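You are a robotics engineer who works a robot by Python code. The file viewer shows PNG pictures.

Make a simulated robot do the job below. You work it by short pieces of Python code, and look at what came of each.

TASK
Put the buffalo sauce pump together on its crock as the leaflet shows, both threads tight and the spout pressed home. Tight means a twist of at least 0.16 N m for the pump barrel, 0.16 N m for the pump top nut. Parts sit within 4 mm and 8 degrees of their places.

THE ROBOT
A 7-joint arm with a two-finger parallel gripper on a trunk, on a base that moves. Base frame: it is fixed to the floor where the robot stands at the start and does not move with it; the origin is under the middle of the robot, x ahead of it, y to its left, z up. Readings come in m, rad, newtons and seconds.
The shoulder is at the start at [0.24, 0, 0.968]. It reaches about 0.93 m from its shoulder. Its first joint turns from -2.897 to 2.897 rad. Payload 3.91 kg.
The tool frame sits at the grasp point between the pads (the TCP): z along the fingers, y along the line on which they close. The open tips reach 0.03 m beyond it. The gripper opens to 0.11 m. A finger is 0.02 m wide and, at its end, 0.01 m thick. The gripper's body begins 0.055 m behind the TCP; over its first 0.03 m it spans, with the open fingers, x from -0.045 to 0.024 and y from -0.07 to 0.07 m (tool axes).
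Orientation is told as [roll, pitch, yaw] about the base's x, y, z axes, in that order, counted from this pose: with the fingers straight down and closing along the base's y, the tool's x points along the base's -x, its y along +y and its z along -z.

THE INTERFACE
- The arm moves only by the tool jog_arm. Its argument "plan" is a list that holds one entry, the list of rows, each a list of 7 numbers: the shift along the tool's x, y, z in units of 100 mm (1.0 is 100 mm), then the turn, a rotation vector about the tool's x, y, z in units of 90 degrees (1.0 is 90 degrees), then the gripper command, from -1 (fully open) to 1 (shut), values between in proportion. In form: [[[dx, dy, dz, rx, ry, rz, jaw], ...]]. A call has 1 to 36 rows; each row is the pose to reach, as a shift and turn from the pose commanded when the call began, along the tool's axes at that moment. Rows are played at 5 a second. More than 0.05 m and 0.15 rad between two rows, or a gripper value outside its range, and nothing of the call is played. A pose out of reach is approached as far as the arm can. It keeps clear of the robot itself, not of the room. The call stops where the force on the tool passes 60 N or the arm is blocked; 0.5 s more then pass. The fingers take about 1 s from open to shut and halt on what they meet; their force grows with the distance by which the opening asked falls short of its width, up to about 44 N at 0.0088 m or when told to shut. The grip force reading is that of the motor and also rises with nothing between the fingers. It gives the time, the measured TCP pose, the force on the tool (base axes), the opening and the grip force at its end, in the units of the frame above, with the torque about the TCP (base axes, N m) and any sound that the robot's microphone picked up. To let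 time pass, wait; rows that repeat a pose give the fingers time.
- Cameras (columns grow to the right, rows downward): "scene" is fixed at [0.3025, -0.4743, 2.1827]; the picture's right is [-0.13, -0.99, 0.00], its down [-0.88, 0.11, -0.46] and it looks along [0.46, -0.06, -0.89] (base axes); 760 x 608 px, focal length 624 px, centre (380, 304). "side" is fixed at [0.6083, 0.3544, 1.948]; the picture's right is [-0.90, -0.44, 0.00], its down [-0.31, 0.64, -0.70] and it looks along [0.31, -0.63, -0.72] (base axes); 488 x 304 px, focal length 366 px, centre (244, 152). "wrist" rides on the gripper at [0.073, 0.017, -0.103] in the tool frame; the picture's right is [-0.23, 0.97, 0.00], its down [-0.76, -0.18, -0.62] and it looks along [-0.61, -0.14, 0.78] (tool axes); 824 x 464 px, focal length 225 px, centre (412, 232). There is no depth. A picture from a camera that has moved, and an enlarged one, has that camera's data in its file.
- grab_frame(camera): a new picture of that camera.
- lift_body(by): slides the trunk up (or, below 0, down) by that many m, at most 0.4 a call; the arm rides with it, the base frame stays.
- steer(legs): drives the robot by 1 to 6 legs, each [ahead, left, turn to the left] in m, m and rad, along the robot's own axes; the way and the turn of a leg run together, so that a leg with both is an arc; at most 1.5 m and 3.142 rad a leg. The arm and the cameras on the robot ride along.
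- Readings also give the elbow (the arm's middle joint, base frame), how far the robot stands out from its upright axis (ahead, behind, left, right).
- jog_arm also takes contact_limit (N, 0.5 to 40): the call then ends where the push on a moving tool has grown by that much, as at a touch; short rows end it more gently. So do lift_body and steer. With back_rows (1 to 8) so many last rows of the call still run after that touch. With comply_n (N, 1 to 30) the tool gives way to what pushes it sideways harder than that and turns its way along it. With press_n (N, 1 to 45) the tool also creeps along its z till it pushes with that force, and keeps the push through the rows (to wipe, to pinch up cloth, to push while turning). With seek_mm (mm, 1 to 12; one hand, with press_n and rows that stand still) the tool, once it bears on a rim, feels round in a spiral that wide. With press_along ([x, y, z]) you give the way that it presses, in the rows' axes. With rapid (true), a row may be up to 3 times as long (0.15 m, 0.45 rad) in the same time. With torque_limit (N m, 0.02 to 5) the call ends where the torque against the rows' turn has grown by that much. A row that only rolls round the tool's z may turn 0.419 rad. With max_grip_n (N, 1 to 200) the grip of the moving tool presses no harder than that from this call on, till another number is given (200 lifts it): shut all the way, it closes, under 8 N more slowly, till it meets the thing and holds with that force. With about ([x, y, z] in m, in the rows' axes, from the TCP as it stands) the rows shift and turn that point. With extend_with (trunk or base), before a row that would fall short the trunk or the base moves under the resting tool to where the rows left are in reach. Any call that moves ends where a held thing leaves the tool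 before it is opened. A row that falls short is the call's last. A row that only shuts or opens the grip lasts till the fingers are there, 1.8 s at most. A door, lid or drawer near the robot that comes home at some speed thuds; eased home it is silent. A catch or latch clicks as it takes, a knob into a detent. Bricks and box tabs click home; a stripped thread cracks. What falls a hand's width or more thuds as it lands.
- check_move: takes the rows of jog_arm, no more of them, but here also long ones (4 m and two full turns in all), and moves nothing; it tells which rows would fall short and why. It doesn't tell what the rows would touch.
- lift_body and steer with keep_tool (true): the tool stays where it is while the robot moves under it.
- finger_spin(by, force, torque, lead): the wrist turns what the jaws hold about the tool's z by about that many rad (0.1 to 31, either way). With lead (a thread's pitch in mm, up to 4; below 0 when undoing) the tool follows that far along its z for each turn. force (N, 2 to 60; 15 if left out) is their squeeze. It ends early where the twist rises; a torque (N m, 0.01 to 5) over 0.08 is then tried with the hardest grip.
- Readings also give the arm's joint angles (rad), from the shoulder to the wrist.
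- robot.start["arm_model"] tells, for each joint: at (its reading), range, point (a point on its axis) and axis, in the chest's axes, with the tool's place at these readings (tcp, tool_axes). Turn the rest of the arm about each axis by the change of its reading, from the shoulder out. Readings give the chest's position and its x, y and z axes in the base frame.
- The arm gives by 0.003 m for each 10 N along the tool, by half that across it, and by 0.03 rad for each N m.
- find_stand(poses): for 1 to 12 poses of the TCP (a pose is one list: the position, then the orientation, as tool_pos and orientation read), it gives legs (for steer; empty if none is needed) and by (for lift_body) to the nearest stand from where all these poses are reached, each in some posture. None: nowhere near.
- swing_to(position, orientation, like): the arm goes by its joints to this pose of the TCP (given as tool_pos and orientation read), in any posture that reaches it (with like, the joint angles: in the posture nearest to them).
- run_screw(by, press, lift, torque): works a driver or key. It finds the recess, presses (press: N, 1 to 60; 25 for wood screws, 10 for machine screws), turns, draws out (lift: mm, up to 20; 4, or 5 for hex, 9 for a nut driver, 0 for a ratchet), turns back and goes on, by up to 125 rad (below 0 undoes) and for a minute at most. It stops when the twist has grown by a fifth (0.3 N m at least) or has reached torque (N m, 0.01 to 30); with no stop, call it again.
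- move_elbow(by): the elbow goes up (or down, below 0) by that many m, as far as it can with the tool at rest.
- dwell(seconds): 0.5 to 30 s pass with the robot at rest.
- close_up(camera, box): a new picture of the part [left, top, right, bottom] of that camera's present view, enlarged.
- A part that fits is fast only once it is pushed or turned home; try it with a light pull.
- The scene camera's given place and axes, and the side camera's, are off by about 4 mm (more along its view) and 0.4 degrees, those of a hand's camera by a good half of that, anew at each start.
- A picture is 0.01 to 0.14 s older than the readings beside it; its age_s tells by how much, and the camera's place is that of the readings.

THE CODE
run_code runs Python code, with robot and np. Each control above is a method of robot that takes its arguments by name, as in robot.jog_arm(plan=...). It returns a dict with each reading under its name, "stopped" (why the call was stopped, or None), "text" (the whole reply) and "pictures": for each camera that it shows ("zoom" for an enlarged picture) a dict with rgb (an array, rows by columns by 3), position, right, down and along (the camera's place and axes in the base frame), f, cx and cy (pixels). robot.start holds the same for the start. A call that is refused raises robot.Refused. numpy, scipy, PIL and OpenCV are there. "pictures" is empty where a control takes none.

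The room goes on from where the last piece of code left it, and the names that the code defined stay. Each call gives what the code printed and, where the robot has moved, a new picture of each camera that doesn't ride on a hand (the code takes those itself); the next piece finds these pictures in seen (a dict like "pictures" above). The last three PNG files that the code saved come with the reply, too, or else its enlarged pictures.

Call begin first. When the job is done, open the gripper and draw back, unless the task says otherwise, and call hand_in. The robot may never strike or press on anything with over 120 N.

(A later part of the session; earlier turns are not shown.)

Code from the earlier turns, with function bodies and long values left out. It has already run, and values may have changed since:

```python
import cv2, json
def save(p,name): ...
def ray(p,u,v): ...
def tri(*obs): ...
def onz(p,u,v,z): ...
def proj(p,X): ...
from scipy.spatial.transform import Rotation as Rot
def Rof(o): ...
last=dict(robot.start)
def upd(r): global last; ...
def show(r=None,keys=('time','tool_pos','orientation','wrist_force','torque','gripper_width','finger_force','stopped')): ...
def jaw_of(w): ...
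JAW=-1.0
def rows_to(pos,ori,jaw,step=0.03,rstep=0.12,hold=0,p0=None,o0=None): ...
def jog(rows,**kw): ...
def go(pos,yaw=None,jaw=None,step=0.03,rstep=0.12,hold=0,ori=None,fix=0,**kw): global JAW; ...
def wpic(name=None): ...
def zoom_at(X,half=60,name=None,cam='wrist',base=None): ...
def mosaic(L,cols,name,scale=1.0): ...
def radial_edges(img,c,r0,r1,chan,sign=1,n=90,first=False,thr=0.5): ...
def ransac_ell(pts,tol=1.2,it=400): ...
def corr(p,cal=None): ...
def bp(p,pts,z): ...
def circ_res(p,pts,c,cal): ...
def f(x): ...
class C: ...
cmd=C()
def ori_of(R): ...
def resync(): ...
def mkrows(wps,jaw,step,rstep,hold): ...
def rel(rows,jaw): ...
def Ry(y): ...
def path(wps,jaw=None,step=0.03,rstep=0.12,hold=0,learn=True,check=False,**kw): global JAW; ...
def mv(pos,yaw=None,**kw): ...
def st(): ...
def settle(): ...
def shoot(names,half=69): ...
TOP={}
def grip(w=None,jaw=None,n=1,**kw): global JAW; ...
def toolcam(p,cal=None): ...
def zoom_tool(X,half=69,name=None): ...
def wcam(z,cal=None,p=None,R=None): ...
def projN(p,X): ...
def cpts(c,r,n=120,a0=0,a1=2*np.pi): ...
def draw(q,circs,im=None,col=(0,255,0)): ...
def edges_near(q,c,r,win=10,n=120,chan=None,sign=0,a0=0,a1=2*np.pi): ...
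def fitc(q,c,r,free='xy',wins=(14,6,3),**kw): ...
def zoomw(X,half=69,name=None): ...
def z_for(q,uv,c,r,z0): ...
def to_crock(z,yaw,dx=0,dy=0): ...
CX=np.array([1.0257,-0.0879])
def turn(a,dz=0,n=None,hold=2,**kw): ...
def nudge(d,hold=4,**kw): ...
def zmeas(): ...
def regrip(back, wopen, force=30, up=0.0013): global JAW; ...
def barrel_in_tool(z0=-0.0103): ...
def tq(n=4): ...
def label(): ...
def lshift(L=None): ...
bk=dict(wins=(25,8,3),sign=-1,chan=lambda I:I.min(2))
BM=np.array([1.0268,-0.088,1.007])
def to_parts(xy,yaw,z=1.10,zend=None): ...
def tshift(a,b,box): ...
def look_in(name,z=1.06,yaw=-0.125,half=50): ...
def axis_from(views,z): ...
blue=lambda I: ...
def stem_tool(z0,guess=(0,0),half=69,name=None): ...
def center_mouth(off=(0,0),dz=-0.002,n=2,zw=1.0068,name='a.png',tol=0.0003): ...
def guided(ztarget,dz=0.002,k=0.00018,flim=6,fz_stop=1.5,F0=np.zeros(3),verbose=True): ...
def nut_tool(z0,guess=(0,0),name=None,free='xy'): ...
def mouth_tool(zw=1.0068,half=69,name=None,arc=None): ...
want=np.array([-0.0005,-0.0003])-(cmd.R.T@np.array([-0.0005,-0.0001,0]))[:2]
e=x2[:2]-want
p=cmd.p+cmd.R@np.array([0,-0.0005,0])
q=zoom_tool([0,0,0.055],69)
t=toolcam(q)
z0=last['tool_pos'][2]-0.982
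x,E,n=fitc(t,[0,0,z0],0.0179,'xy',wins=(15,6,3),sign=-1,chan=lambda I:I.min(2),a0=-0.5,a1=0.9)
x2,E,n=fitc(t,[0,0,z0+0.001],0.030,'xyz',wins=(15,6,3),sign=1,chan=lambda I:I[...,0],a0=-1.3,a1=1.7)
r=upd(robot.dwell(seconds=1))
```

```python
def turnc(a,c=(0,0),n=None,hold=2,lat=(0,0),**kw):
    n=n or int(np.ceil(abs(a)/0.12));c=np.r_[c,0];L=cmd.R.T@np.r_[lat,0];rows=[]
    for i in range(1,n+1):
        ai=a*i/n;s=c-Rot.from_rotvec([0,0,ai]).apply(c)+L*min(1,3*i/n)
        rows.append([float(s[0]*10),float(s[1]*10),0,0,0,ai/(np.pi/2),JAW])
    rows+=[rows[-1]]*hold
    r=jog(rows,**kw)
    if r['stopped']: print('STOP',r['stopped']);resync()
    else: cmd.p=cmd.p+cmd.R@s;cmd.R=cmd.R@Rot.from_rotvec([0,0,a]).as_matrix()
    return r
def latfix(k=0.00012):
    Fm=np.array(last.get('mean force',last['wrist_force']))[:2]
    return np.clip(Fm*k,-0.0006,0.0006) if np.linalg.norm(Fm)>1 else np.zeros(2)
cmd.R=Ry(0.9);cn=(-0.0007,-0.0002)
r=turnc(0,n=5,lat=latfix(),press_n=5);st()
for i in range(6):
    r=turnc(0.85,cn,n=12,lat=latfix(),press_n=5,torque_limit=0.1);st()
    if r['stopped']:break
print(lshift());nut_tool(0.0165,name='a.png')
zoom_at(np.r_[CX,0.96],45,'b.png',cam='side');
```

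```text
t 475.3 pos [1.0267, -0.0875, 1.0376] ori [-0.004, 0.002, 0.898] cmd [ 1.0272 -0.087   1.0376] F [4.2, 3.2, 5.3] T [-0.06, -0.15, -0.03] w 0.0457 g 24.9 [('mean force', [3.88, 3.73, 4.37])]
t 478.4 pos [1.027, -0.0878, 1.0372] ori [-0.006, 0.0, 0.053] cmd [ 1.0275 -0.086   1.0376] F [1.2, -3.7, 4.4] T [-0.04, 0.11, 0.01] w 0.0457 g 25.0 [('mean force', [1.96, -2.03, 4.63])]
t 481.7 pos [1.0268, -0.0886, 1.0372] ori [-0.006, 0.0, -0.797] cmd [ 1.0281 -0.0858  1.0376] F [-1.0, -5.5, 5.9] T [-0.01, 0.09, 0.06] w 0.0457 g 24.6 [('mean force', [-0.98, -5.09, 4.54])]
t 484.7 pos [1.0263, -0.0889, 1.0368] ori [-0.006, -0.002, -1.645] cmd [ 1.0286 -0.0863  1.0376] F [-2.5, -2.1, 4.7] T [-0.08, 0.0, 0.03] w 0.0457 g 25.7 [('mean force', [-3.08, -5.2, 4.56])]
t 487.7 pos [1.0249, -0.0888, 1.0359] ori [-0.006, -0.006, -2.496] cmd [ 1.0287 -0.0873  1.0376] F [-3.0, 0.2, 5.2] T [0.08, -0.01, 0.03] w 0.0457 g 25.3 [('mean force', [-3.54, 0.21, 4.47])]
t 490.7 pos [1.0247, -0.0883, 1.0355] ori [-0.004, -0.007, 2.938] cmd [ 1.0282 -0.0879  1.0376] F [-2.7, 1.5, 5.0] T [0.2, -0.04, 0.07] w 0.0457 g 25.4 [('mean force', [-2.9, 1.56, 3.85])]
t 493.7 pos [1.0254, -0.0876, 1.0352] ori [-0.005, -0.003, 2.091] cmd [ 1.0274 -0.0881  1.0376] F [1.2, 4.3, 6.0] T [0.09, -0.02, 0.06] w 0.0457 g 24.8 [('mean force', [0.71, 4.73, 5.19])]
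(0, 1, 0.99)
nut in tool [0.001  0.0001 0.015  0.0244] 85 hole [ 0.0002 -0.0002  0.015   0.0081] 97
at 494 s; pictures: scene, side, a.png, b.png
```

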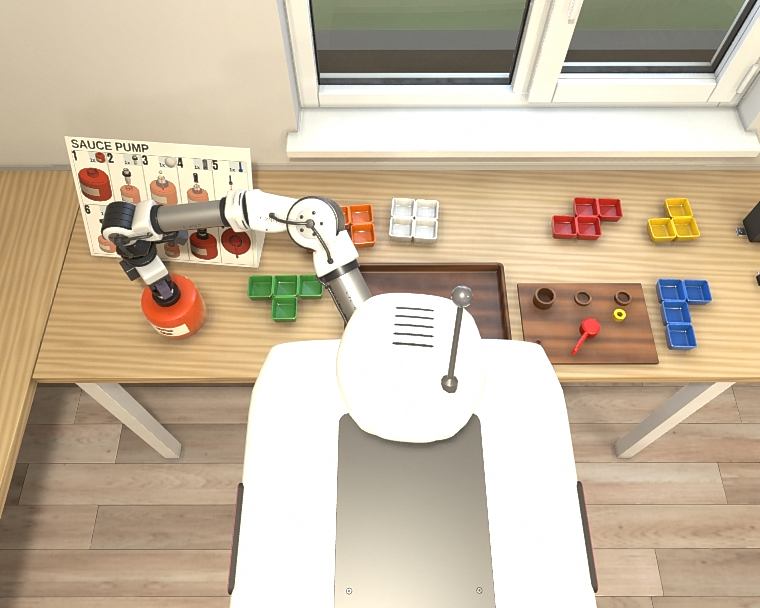

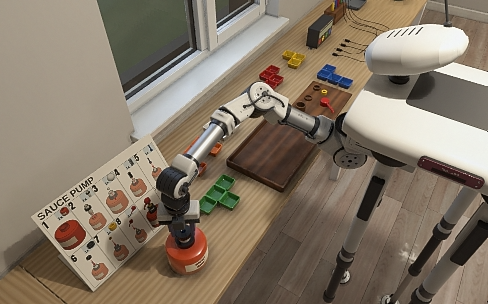

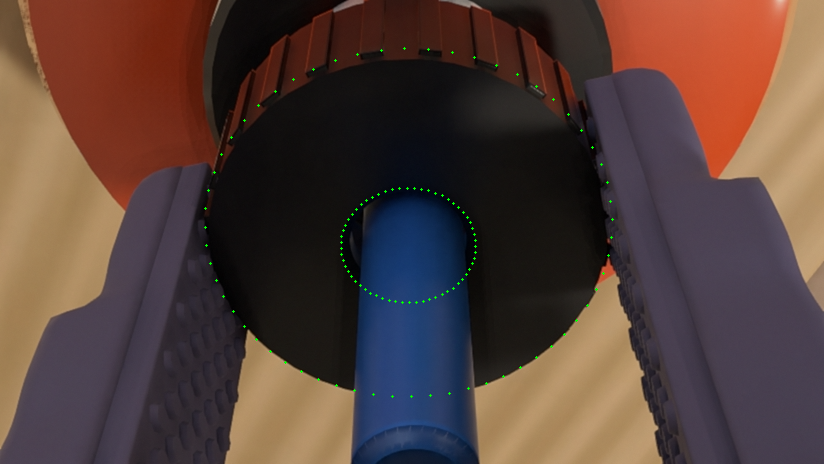

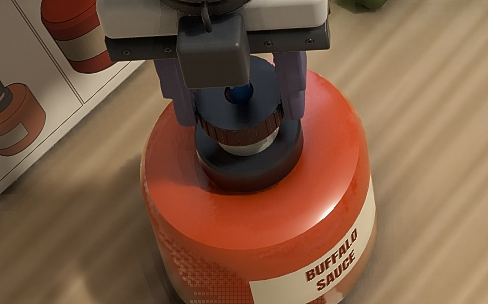

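```python
jog([[0,0,-0.015,0,0,0,JAW]]*3)
grip(0.062,n=2)
turnc(-5.1,n=26,lat=np.array([1.0279,-0.0870])-cmd.p[:2]);st()
nut_tool(0.0165)
grip(jaw=1,n=3,max_grip_n=28);st()
for i in range(6):
    r=turnc(0.85,n=20,lat=latfix(0.00006),press_n=5,torque_limit=0.09);st()
    if r['stopped']:break
print(lshift());nut_tool(0.0165,name='a.png')
zoom_at(np.r_[CX,0.96],45,'b.png',cam='side');
```

```text
t 501.6 pos [1.026, -0.088, 1.0332] ori [-0.001, 0.002, 0.903] cmd [ 1.0279 -0.087   1.0376] F [0.0, -0.8, -0.8] T [-0.01, 0.0, -0.01] w 0.0618 g 0.1 [('mean force', [0.09, -0.07, -0.3])]
nut in tool [-0.0002  0.0005  0.0129  0.0244] 75 hole [-0.0009  0.0003  0.0129  0.0081] 96
t 503.4 pos [1.0257, -0.0878, 1.0333] ori [0.0, 0.003, 0.907] cmd [ 1.0279 -0.087   1.0376] F [-3.5, 0.1, -0.1] T [-0.03, 0.01, 0.0] w 0.0458 g 26.1 [('mean force', [-1.1, -0.14, 0.01])]
t 508.0 pos [1.0259, -0.0884, 1.032] ori [0.001, 0.005, 0.055] cmd [ 1.0278 -0.087   1.0376] F [-1.9, 1.5, 5.5] T [-0.06, 0.04, 0.02] w 0.0458 g 25.7 [('mean force', [-2.0, 0.62, 4.72])]
t 512.6 pos [1.0261, -0.0881, 1.0316] ori [0.0, 0.007, -0.798] cmd [ 1.0277 -0.087   1.0376] F [-1.9, 2.5, 5.6] T [-0.04, 0.07, -0.02] w 0.0458 g 26.2 [('mean force', [-1.7, 3.07, 4.97])]
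t 517.2 pos [1.0266, -0.0881, 1.0321] ori [0.002, 0.004, -1.648] cmd [ 1.0276 -0.0868  1.0376] F [0.1, 2.6, 5.3] T [0.07, 0.0, 0.05] w 0.0458 g 25.5 [('mean force', [0.16, 2.65, 5.74])]
t 521.8 pos [1.027, -0.0883, 1.0317] ori [0.001, 0.003, -2.492] cmd [ 1.0276 -0.0866  1.0376] F [0.3, -0.4, 6.0] T [0.0, 0.0, 0.04] w 0.0458 g 25.9 [('mean force', [-0.46, 0.24, 5.16])]
t 526.4 pos [1.0272, -0.0882, 1.032] ori [-0.003, 0.002, 2.941] cmd [ 1.0276 -0.0866  1.0376] F [-0.3, 0.8, 6.6] T [-0.07, 0.04, 0.05] w 0.0458 g 25.9 [('mean force', [-0.2, 0.43, 5.03])]
t 531.0 pos [1.027, -0.0886, 1.0315] ori [-0.002, -0.002, 2.085] cmd [ 1.0276 -0.0866  1.0376] F [-0.6, -0.5, 3.8] T [-0.04, 0.08, 0.01] w 0.0458 g 25.6 [('mean force', [-0.16, 0.0, 4.79])]
(0, 1, 0.99)
nut in tool [-0.0004  0.0001  0.0131  0.0244] 75 hole [-0.0012 -0.0001  0.0131  0.0081] 95
at 531 s; pictures: scene, side, a.png, b.png
```

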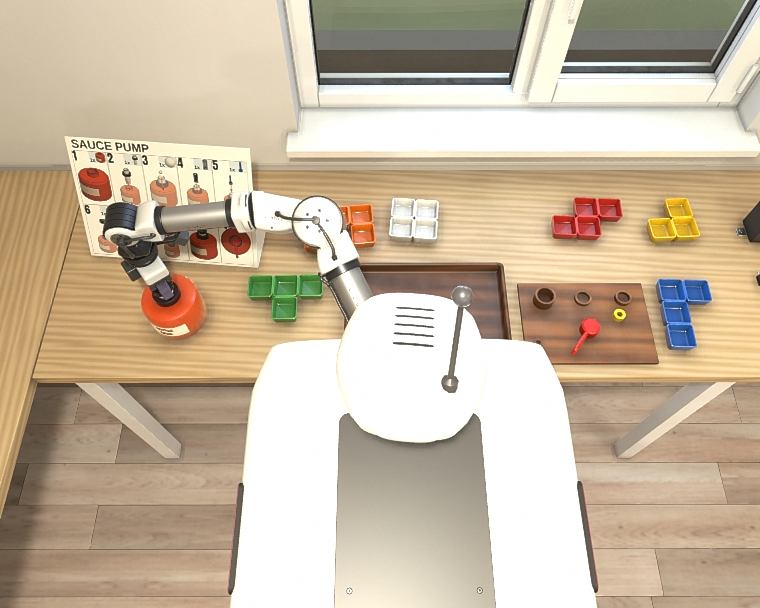

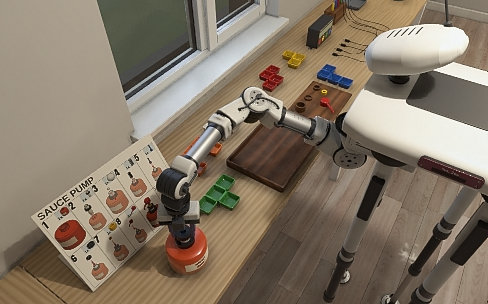

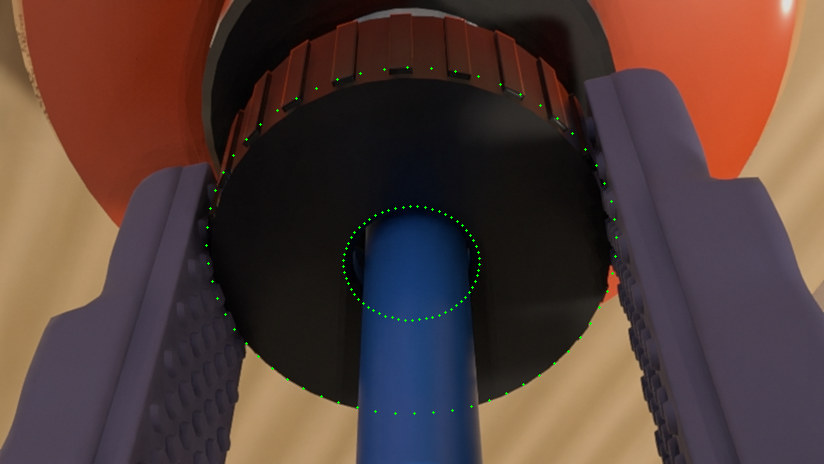

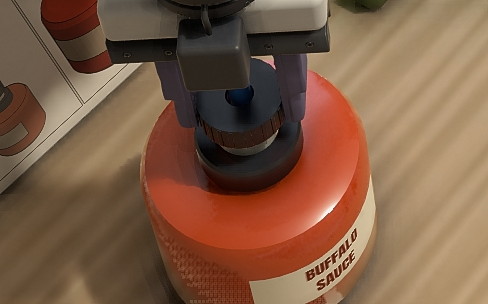

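```python
def nut_height(name=None):
    zt=last['tool_pos'][2]
    q=zoom_tool([0,0,0.025],100);t=toolcam(q)
    x2,E,n2=fitc(t,[0,0,zt-0.9805],0.030,'xyz',wins=(15,6,3),sign=1,chan=lambda I:I[...,0],a0=-1.2,a1=1.5)
    x,E,n=fitc(t,[-0.0005,0,zt-1.0165],0.0244,'xyz',wins=(20,8,3),sign=1,chan=lambda I:I[...,0],a0=2.2,a1=4.5)
    # height of the far rim, with the centre held on the cap's axis
    x3,E,n3=fitc(t,[x2[0],x2[1],x[2]],0.0244,'z',wins=(20,8,3),sign=1,chan=lambda I:I[...,0],a0=2.2,a1=4.5)
    print('cap',x2,n2,'nut',x,n,x3,n3,'nut top above cap',x2[2]-x[2],x2[2]-x3[2])
    if name: mosaic([draw(t,[(x3,x[3]),(x2,x2[3])])],1,name)
def sidez(): return robot.close_up(camera='side',box=[165,218,205,243])['pictures']['zoom']
nut_height();Sd=[sidez()]
jog([[0,0,-0.035,0,0,0,JAW]]*3)
grip(0.062,n=2)
turnc(-5.1,n=26);st()
grip(jaw=1,n=3,max_grip_n=28);st();nut_height()
for i in range(6):
    r=turnc(0.85,n=20,lat=latfix(0.00006),press_n=5,torque_limit=0.09);st()
    if r['stopped']:break
print(lshift());nut_height('a.png');Sd.append(sidez());mosaic(Sd,2,'b.png',1.6)
```

```text
cap [-0.0009  0.0001  0.05    0.03  ] 90 nut [-0.0021 -0.0003  0.0149  0.0244] 95 [-0.0009  0.0001  0.0136  0.0244] 88 nut top above cap 0.035080919334581656 0.03639113396051191
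t 539.7 pos [1.0278, -0.0885, 1.0317] ori [0.001, 0.004, 0.905] cmd [ 1.0276 -0.0866  1.0376] F [-0.9, 0.1, -0.5] T [0.01, 0.0, 0.02] w 0.0617 g 0.0 [('mean force', [0.47, 0.19, 0.02])]
t 541.2 pos [1.0258, -0.0882, 1.0306] ori [0.003, 0.004, 0.9] cmd [ 1.0276 -0.0866  1.0376] F [-0.7, -0.3, -0.7] T [0.07, 0.04, -0.02] w 0.0455 g 24.9 [('mean force', [-0.04, 0.33, -0.05])]
cap [-0.0001 -0.      0.0512  0.03  ] 83 nut [-0.0012 -0.0003  0.0161  0.0244] 91 [-0.0001 -0.      0.0148  0.0244] 92 nut top above cap 0.03510179721308705 0.03638336315482312
t 545.8 pos [1.0258, -0.0885, 1.0302] ori [0.003, 0.002, 0.048] cmd [ 1.0276 -0.0866  1.0376] F [-0.5, 0.6, 4.4] T [-0.06, 0.03, 0.02] w 0.0455 g 25.6 [('mean force', [0.27, 0.51, 4.81])]
t 550.5 pos [1.0256, -0.0872, 1.0309] ori [0.002, 0.001, -0.799] cmd [ 1.0276 -0.0866  1.0376] F [0.4, 0.6, 5.3] T [-0.07, 0.06, 0.03] w 0.0455 g 25.5 [('mean force', [-0.22, 0.63, 4.63])]
t 555.1 pos [1.0254, -0.0873, 1.0305] ori [0.002, 0.002, -1.648] cmd [ 1.0276 -0.0866  1.0376] F [0.2, 0.3, 3.7] T [-0.07, 0.03, 0.03] w 0.0455 g 25.2 [('mean force', [-0.09, 0.37, 5.25])]
t 559.8 pos [1.0265, -0.0888, 1.0304] ori [0.0, 0.002, -2.493] cmd [ 1.0276 -0.0866  1.0376] F [-0.9, 0.7, 3.2] T [-0.01, 0.05, 0.03] w 0.0455 g 25.4 [('mean force', [0.77, 0.39, 5.4])]
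t 564.4 pos [1.0265, -0.0885, 1.0299] ori [0.001, 0.001, 2.938] cmd [ 1.0276 -0.0866  1.0376] F [-0.4, -0.2, 6.4] T [-0.07, 0.02, -0.01] w 0.0455 g 25.1 [('mean force', [-0.34, 0.25, 5.53])]
t 569.1 pos [1.0257, -0.0871, 1.0298] ori [-0.001, 0.002, 2.086] cmd [ 1.0276 -0.0866  1.0376] F [1.1, 0.4, 5.6] T [-0.05, 0.06, 0.03] w 0.0455 g 25.3 [('mean force', [0.26, 0.29, 4.55])]
(0, 1, 0.99)
cap [-0.0001  0.      0.0487  0.03  ] 86 nut [-0.0013 -0.0003  0.0162  0.0244] 90 [-0.0001  0.      0.0148  0.0244] 88 nut top above cap 0.032486824415947704 0.03393883502240432
at 569 s; pictures: scene, side, a.png, b.png
```

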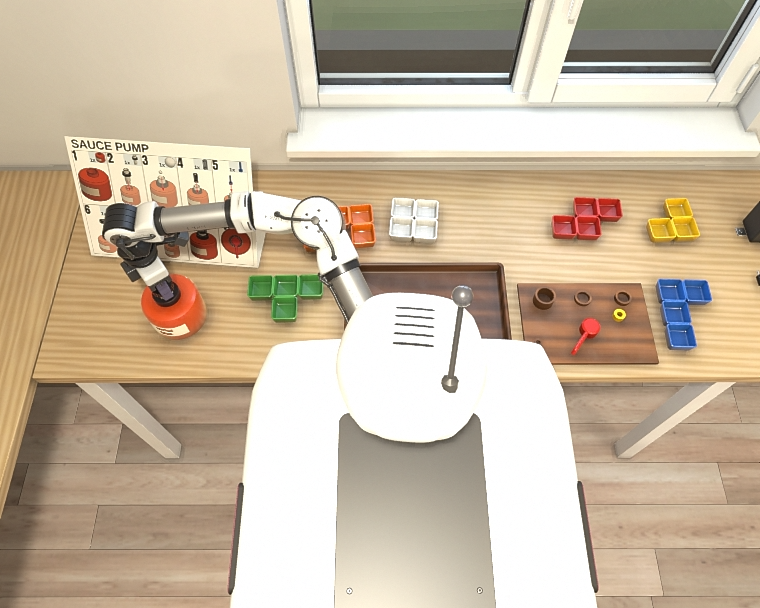

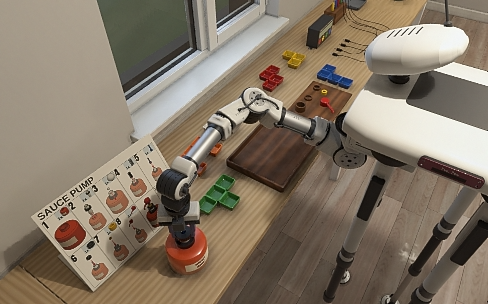

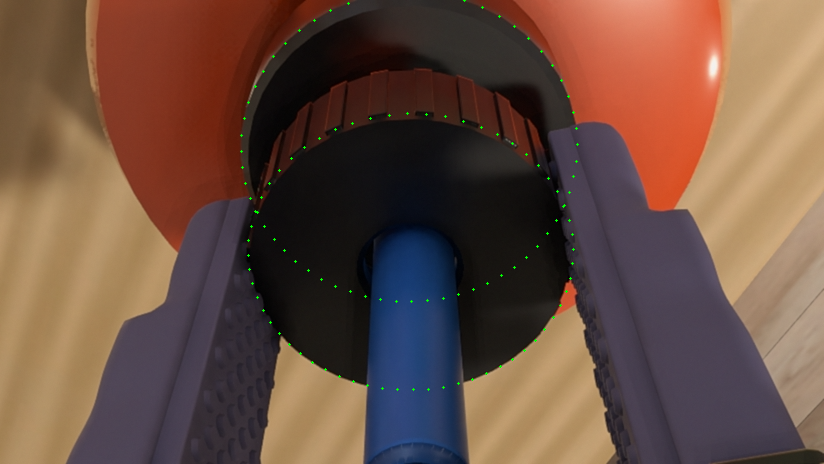

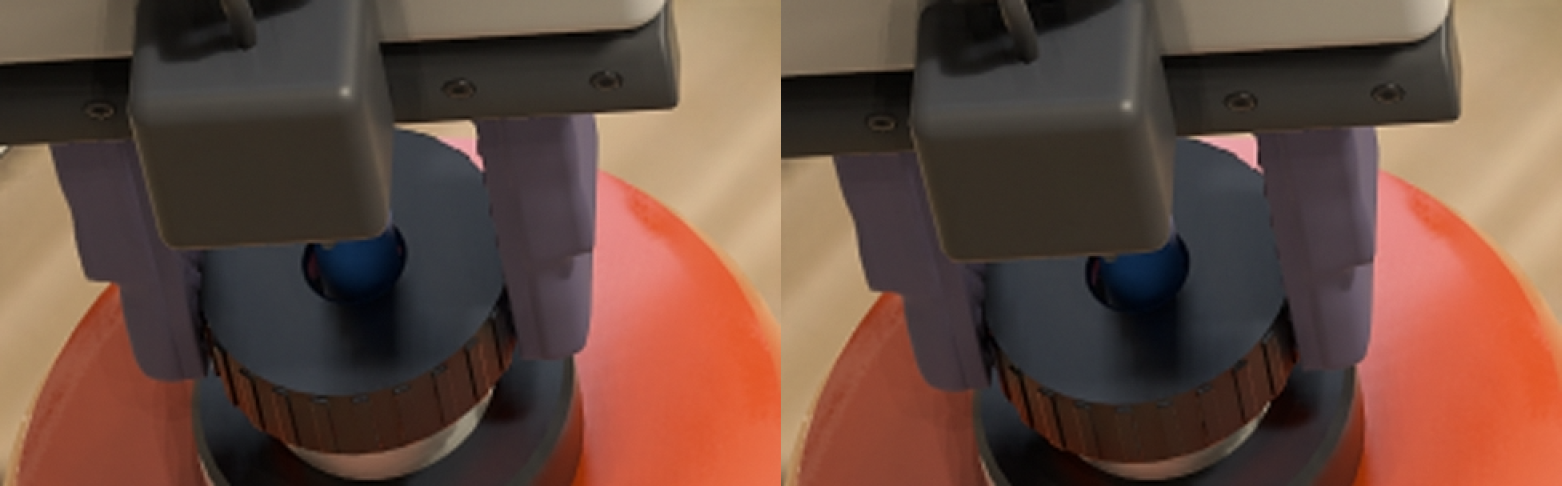

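```python
jog([[0,0,-0.03,0,0,0,JAW]]*3)
grip(0.062,n=2)
turnc(-5.1,n=26);st()
grip(jaw=1,n=3,max_grip_n=32);st()
for i in range(6):
    r=turnc(0.85,n=22,lat=latfix(0.00006),press_n=5,torque_limit=0.09);st()
    if r['stopped']:break
print(lshift());nut_height('a.png')
```

```text
t 576.8 pos [1.0256, -0.0875, 1.0296] ori [0.003, 0.005, 0.905] cmd [ 1.0276 -0.0866  1.0376] F [0.0, 0.6, -0.5] T [-0.04, -0.03, -0.01] w 0.0627 g 0.1 [('mean force', [0.0, 0.07, -0.07])]
t 578.3 pos [1.0256, -0.0896, 1.0291] ori [0.001, 0.006, 0.905] cmd [ 1.0276 -0.0866  1.0376] F [-0.5, 0.0, -0.6] T [0.01, 0.01, 0.02] w 0.0457 g 25.7 [('mean force', [0.32, -0.33, -0.21])]
t 583.3 pos [1.0254, -0.0892, 1.0287] ori [-0.006, 0.002, 0.051] cmd [ 1.0276 -0.0866  1.0376] F [-0.4, 2.2, 5.5] T [-0.33, 0.07, 0.05] w 0.0457 g 26.3 [('mean force', [-0.87, 1.2, 5.51])]
t 588.3 pos [1.0256, -0.0873, 1.028] ori [-0.004, 0.005, -0.798] cmd [ 1.0276 -0.0866  1.0376] F [1.2, 2.6, 5.5] T [-0.09, 0.02, 0.02] w 0.0457 g 25.5 [('mean force', [0.07, 1.94, 4.58])]
t 593.3 pos [1.026, -0.0873, 1.0277] ori [-0.002, 0.003, -1.646] cmd [ 1.0276 -0.0864  1.0376] F [0.7, 2.5, 5.6] T [0.01, 0.02, 0.04] w 0.0457 g 25.8 [('mean force', [0.3, 2.03, 4.51])]
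STOP stopped in row 18: the torque grew by the amount asked; the commanded pose is now the measured one
t 597.5 pos [1.0284, -0.0883, 1.028] ori [-0.005, 0.001, -2.309] cmd [ 1.0284 -0.0883  1.028 ] F [-0.9, -0.9, 0.5] T [0.05, 0.05, -0.05] w 0.0457 g 26.0 []
(0, 1, 0.99)
cap [-0.0008  0.0001  0.0468  0.03  ] 103 nut [-0.001  -0.0001  0.0146  0.0244] 92 [-0.0008  0.0001  0.0143  0.0244] 85 nut top above cap 0.03222953899728556 0.032515670050470846
at 598 s; pictures: scene, side, a.png
```

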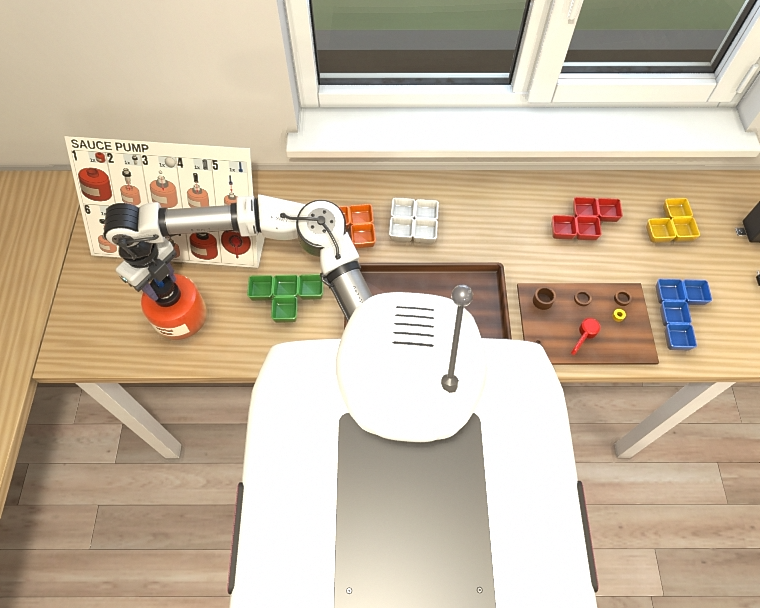

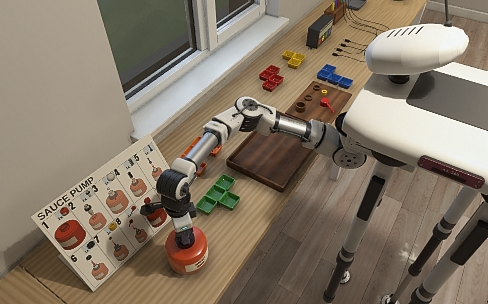

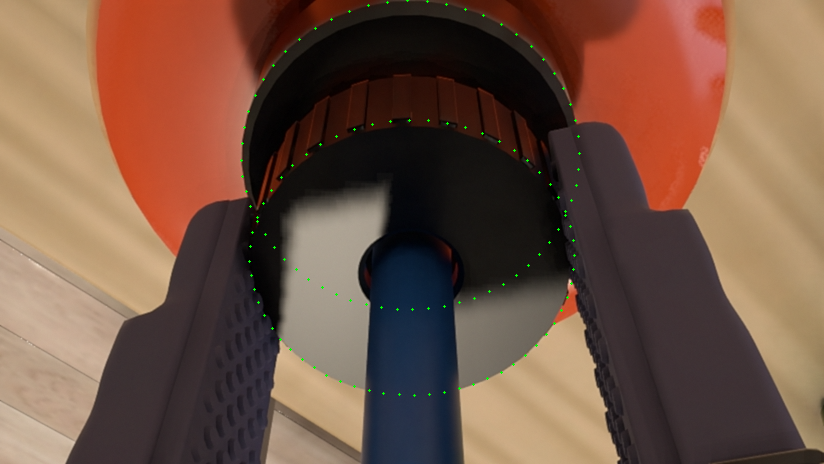

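```python
cmd.R=Ry(last['orientation'][2])
nudge([0,0,-0.0015],hold=3);print(tq(2))
for i in range(16):
    r=turn(0.02,n=2,hold=2);T,Fm=tq(4);ls=lshift();print(i,r['orientation'][2],r['torque'][2],T,Fm,ls,r.get('heard',''))
    if T[2]>0.24 or abs(ls[0])>5: break
print(tq(8))
nut_height('a.png')
```

```text
(array([-0.005,  0.035, -0.075]), array([ 0.185, -0.2  ,  3.955]))
0 -2.317 0.15 [0.0025 0.0325 0.1375] [0.5725 0.305  2.3875] (0, 1, 0.99) 
1 -2.341 0.14 [-0.0075 -0.0075  0.1325] [0.4925 0.68   4.6125] (0, 1, 0.99) 
2 -2.361 0.14 [0.0025 0.0275 0.16  ] [-2.35   -3.06    4.3825] (0, 1, 0.99) 
3 -2.381 0.19 [-0.015  -0.0025  0.185 ] [-0.1425 -2.5675  4.695 ] (0, 1, 0.99) 
4 -2.399 0.19 [-0.005   0.0125  0.18  ] [-0.17   -1.86    2.6875] (0, 1, 0.98) 
5 -2.419 0.2 [0.0075 0.0075 0.18  ] [0.6775 0.9875 4.805 ] (0, 1, 0.98) 
6 -2.437 0.21 [-0.0225 -0.02    0.18  ] [0.73   0.39   4.8575] (0, 1, 0.98) 
7 -2.459 0.24 [ 0.0025 -0.0025  0.22  ] [ 0.2275 -2.505   4.6825] (-1, 2, 0.97) 
8 -2.474 0.22 [-0.0025 -0.005   0.2325] [ 0.27   -2.7125  4.76  ] (-1, 2, 0.98) 
9 -2.502 0.27 [-0.05   -0.0425  0.2275] [2.8925 0.7775 5.02  ] (-1, 2, 0.98) 
10 -2.514 0.25 [-0.2875 -0.27    0.22  ] [1.01 1.19 4.93] (-1, 2, 0.98) 
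11 -2.535 0.26 [-0.285  -0.1475  0.22  ] [1.42   1.72   5.0325] (-1, 2, 0.98) 
12 -2.553 0.22 [-0.3225 -0.0675  0.2475] [ 1.355  -1.8425  5.055 ] (-1, 2, 0.98) 
(array([-0.2487, -0.065 ,  0.2175]), array([ 1.1138, -2.0038,  4.7487]))
cap [-0.0008 -0.      0.0467  0.03  ] 104 nut [-0.0017 -0.0002  0.0152  0.0244] 89 [-0.0008 -0.      0.0142  0.0244] 90 nut top above cap 0.031453893019207146 0.03245490190830183
at 641 s; pictures: scene, side, a.png
```

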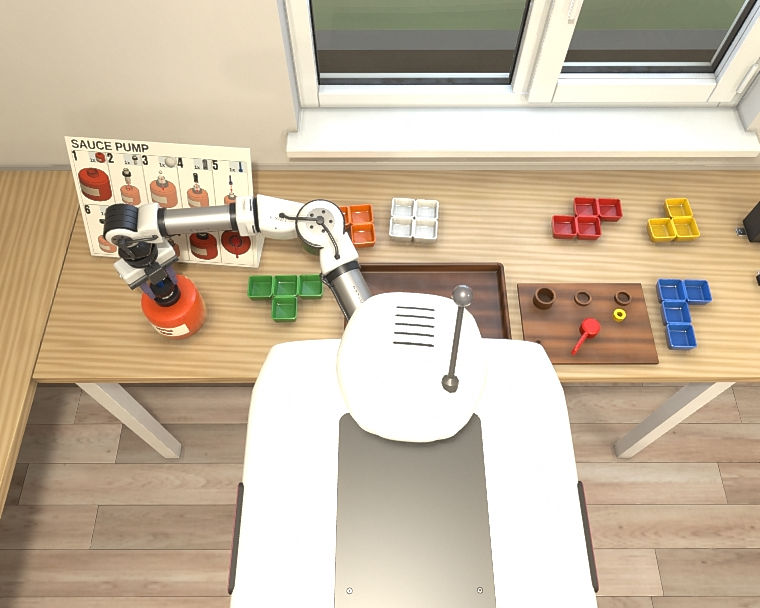

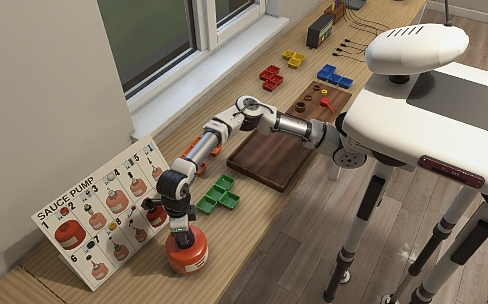

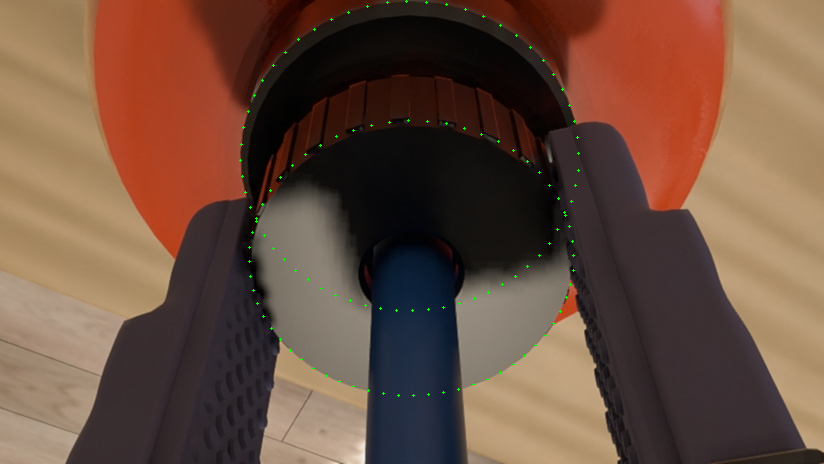

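```python
grip(0.068,n=3);settle();st();resync()
mv([*BM[:2],1.11],-2.55,step=0.01,hold=1)
mv([*BM[:2],1.11],-1.7,hold=3);st()
x=stem_tool(1.11-1.0575,name='a.png')
s1=zoom_at(np.r_[BM[:2],1.01],28,cam='side');s2=zoom_at(np.r_[BM[:2],1.01],40,cam='scene')
mosaic([s2,cv2.resize(s1['rgb'],None,fx=2,fy=2)],2,'b.png')
mv([*BM[:2],1.135],-1.2,jaw=jaw_of(0.042))
r=to_parts(TOP['collar'],-1.9,z=1.135,zend=1.04);st();print(r['joint angles'])
CV=[]
for yw in (-1.695,-3.25):
    r=mv([0.8907,-1.1113,0.945],yw,hold=3,check=True,step=0.02);st()
    CV.append(zoomw([0.8907,-1.1113,0.876],60))
mosaic(CV,2,'c.png')
```

```text
t 643.6 pos [1.0284, -0.0884, 1.0278] ori [0.002, 0.002, -2.553] cmd [ 1.0284 -0.0883  1.0265] F [-0.4, -0.4, -1.4] T [-0.01, 0.05, 0.0] w 0.0677 g 0.0 [('mean force', [0.03, 0.18, 0.31])]
t 648.0 pos [1.0259, -0.0883, 1.1099] ori [-0.003, 0.003, -1.705] cmd [ 1.0265 -0.0881  1.11  ] F [-0.4, 0.7, -0.5] T [0.01, 0.0, 0.0] w 0.0677 g 0.0 [('mean force', [-0.04, 0.11, -0.04])]
stem in tool [-0.0017 -0.      0.0525  0.006 ] 117
every row is in reach
t 656.5 pos [0.8872, -1.1115, 1.0383] ori [0.003, 0.001, -1.904] cmd [ 0.89   -1.1113  1.0397] F [0.3, 0.4, -0.5] T [0.0, -0.03, 0.02] w 0.0416 g 0.1 []
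[1.742, 1.78, -1.431, 1.302, -1.4, 1.758, -1.77]
every row is in reach
t 658.1 pos [0.886, -1.1114, 0.9436] ori [-0.002, 0.002, -1.7] cmd [ 0.8899 -1.1113  0.9448] F [0.3, -0.3, -1.3] T [0.0, -0.03, -0.01] w 0.0416 g 0.1 [('mean force', [0.07, -0.08, -0.07])]
every row is in reach
t 661.4 pos [0.8859, -1.1112, 0.9444] ori [-0.005, -0.002, 3.028] cmd [ 0.8899 -1.1113  0.9449] F [0.5, -0.4, -1.3] T [0.02, 0.0, 0.0] w 0.0416 g 0.0 [('mean force', [-0.17, -0.07, 0.05])]
at 661 s; pictures: scene, side, a.png, b.png, c.png
```

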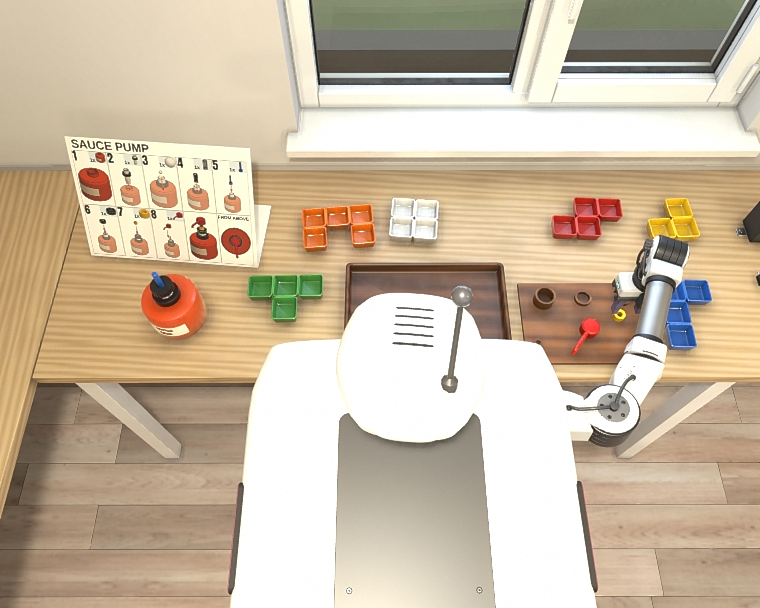

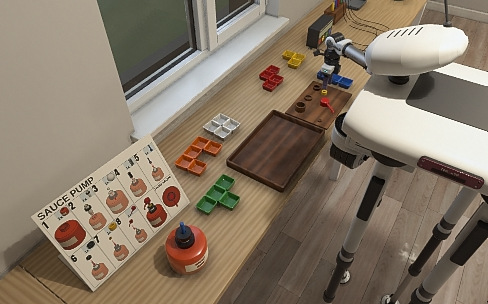

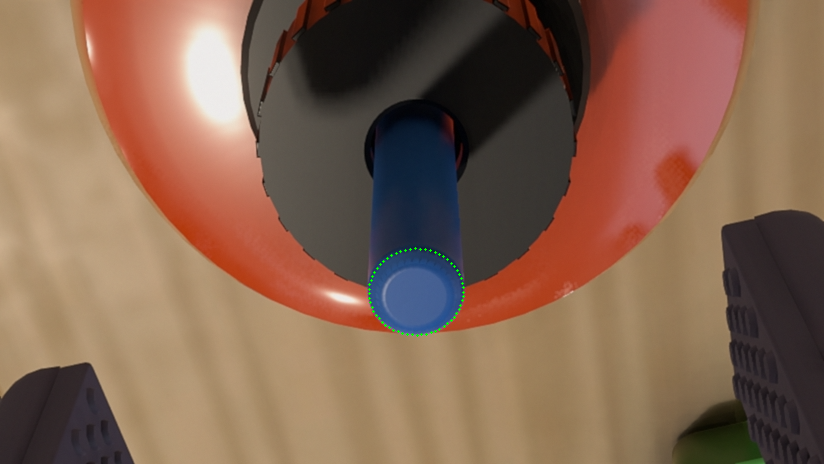

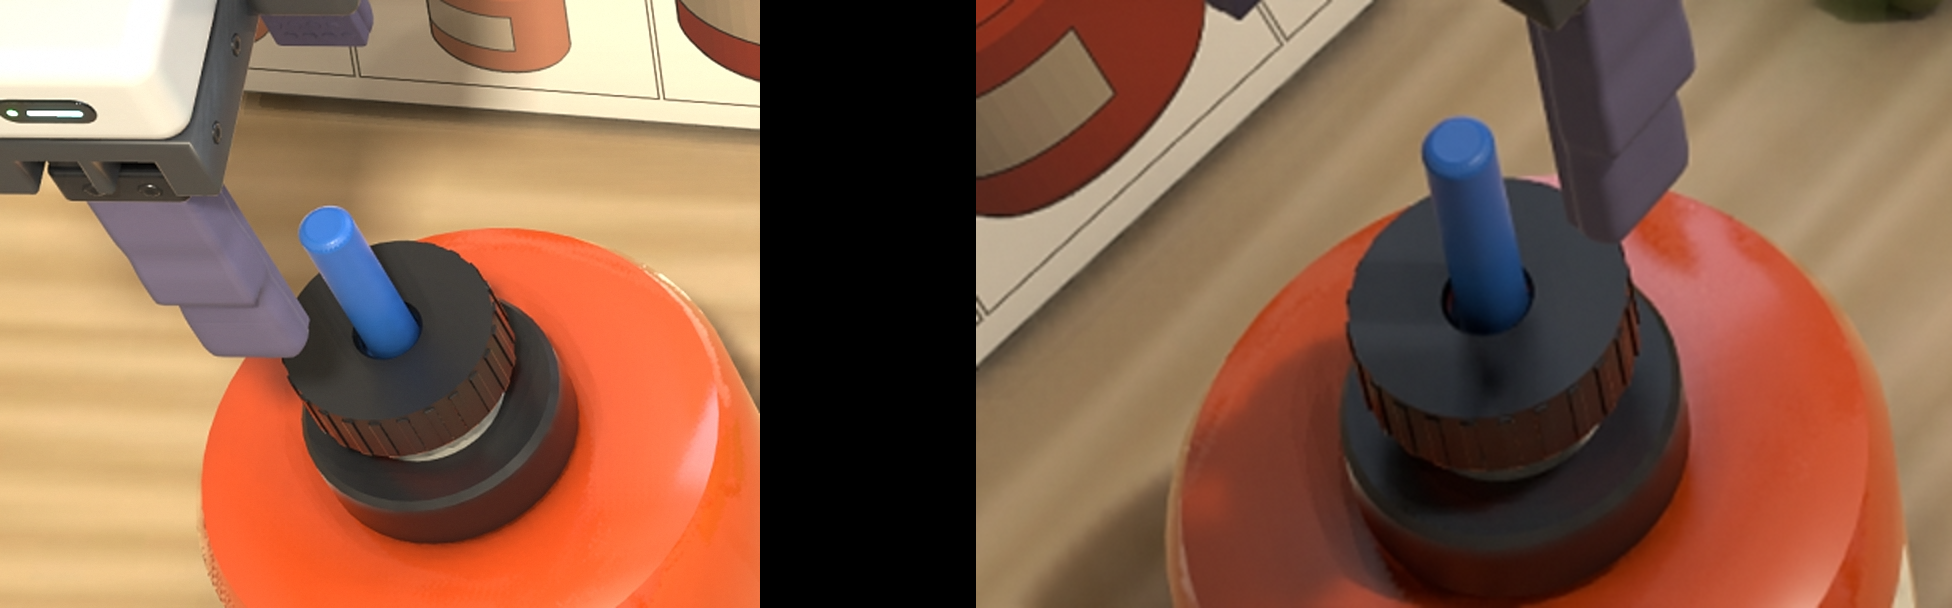

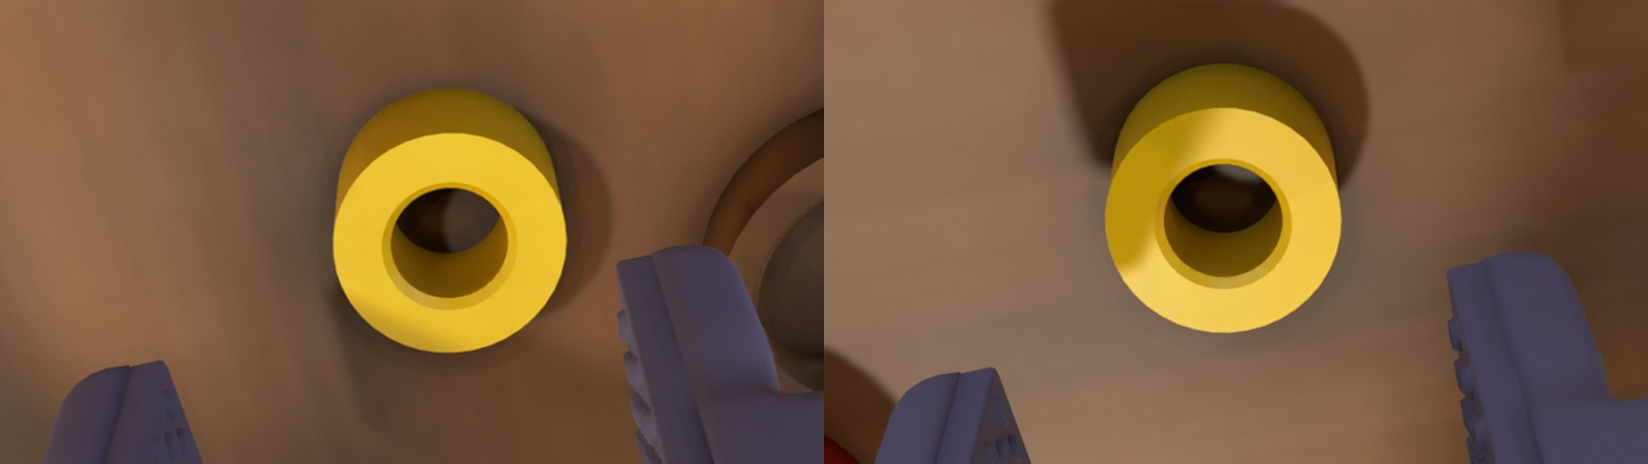

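```python
c,e=tri((CV[0],450,246),(CV[1],1223.5-824,223));print(c,e)
yel=lambda I:I[...,0]+I[...,1]-I[...,2]
for q in CV:
    x,E,n=fitc(q,c,0.013,'xyr',wins=(15,6,3),sign=-1,chan=yel);print(x,n)
rc=x[3];print('foot',z_for(CV[0],(447,88),c,rc,0.87))
print('hole',np.linalg.norm(bp(CV[0],np.array([[391,241],[508,241],[382,245],[517,245]],float),c[2]-0.0005)[:,:2]-c[:2],axis=1))
col=c.copy()
def collar_tool(z0,guess=(0,0),name=None,free='xyz'):
    q=zoom_tool([0,0,z0+0.002],69);t=toolcam(q)
    x,E,n=fitc(t,[*guess,z0],rc,free,wins=(25,8,3),sign=-1,chan=yel)
    print('collar in tool',x,n)
    if name: mosaic([draw(t,[(x,x[3])])],1,name)
    return x
mv([*col[:2],0.925],-3.1,hold=1,learn=False)
r=mv([*col[:2],0.906],-3.1,step=0.004,contact_limit=3,hold=3,learn=False);st()
x=collar_tool(cmd.p[2]-col[2],name='a.png')
mv(cmd.p+cmd.R@np.r_[x[:2],0]+[0,0,-0.002],None,hold=3,learn=False);x=collar_tool(cmd.p[2]-col[2],name='a.png');st()
```

```text
[ 0.8952 -1.1115  0.8831] [0.0001, 0.0001]
[ 0.895  -1.1118  0.8831  0.0134] 119
[ 0.895  -1.1113  0.8831  0.0134] 120
foot 0.8695639203235643
hole [0.0068 0.0066 0.0078 0.0077]
t 663.9 pos [0.8897, -1.1119, 0.9073] ori [0.001, -0.003, -3.104] cmd [ 0.8952 -1.1115  0.906 ] F [-0.2, 0.8, 0.2] T [0.03, 0.01, 0.0] w 0.0416 g 0.0 [('mean force', [-0.42, 0.26, -0.3])]
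collar in tool [ 0.0002 -0.0008  0.0233  0.0134] 120
collar in tool [0.     0.0003 0.0213 0.0134] 119
t 664.8 pos [0.8912, -1.1111, 0.9048] ori [0.001, -0.003, -3.104] cmd [ 0.8953 -1.1107  0.904 ] F [0.3, -0.3, -0.1] T [-0.01, 0.03, -0.01] w 0.0416 g 0.0 [('mean force', [0.21, 0.18, 0.07])]
at 665 s; pictures: scene, side, a.png
```

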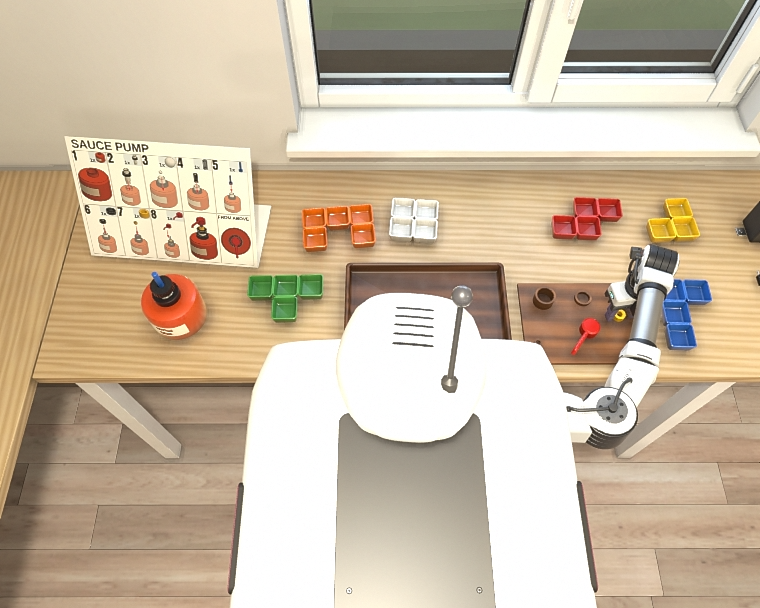

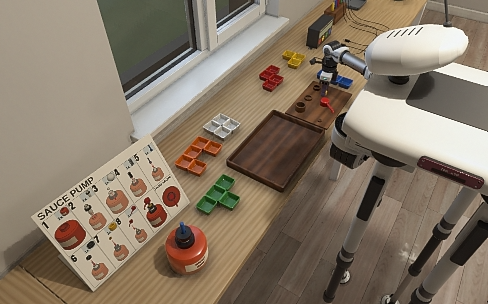

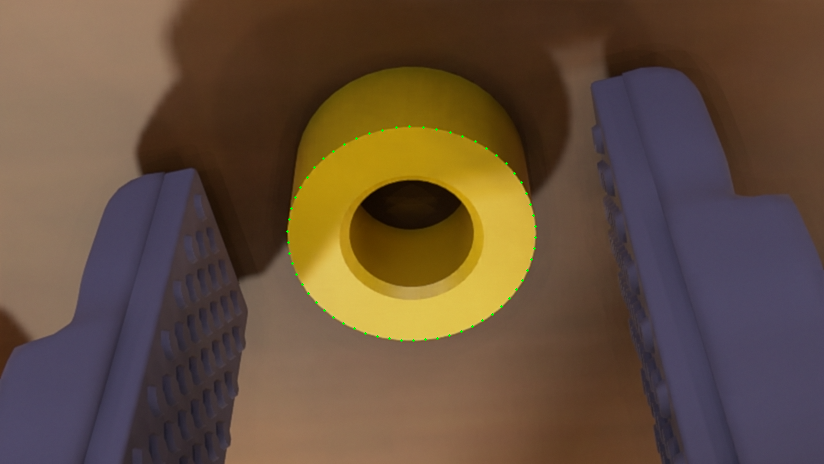

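```python
mv(cmd.p+[0,0,-0.0015],None,hold=2,learn=False,jaw=jaw_of(0.034))
r=grip(jaw=1,n=4,max_grip_n=18);st()
p=cmd.p.copy()
r=mv([*p[:2],0.925],-3.1,step=0.005,hold=2,learn=False);st()
xc=collar_tool(0.02,name='a.png')
cmd.p[0]-=0.0043
mv([0.90,-1.06,1.10],-2.4,step=0.02)
mv([0.93,-1.0,1.135],-2.0,step=0.02)
r=to_crock(1.135,-0.125);st()
r=mv([*BM[:2],1.12],-0.125,hold=3,step=0.005);st()
xc=collar_tool(0.02,name='a.png')
zoom_tool([0,0,0.05],80,'b.png');
```

```text
t 667.1 pos [0.8908, -1.1096, 0.9039] ori [0.001, -0.003, -3.104] cmd [ 0.8953 -1.1107  0.9025] F [0.1, 0.2, -1.0] T [0.02, -0.03, 0.03] w 0.0252 g 15.4 [('mean force', [0.13, 0.1, -0.13])]
t 668.6 pos [0.8913, -1.1105, 0.9252] ori [0.001, -0.003, -3.104] cmd [ 0.8953 -1.1107  0.925 ] F [-0.2, 0.6, -0.5] T [0.01, 0.02, 0.01] w 0.0252 g 15.2 [('mean force', [-0.07, -0.17, -0.07])]
collar in tool [ 0.     -0.0002  0.0199  0.0134] 95
every row is in reach
t 679.8 pos [1.0269, -0.0873, 1.136] ori [0.0, -0.003, -0.132] cmd [ 1.0263 -0.0876  1.1352] F [-0.3, -0.5, -0.3] T [0.0, 0.01, -0.01] w 0.0252 g 15.0 [('mean force', [-0.06, 0.4, -0.11])]
t 681.2 pos [1.0283, -0.0882, 1.1188] ori [0.0, -0.003, -0.132] cmd [ 1.0271 -0.088   1.1198] F [-0.2, 0.4, -0.3] T [0.02, -0.02, 0.02] w 0.0252 g 15.0 [('mean force', [-0.24, 0.11, -0.02])]
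collar in tool [-0.     -0.0002  0.0199  0.0134] 65
at 681 s; pictures: scene, side, a.png, b.png
```

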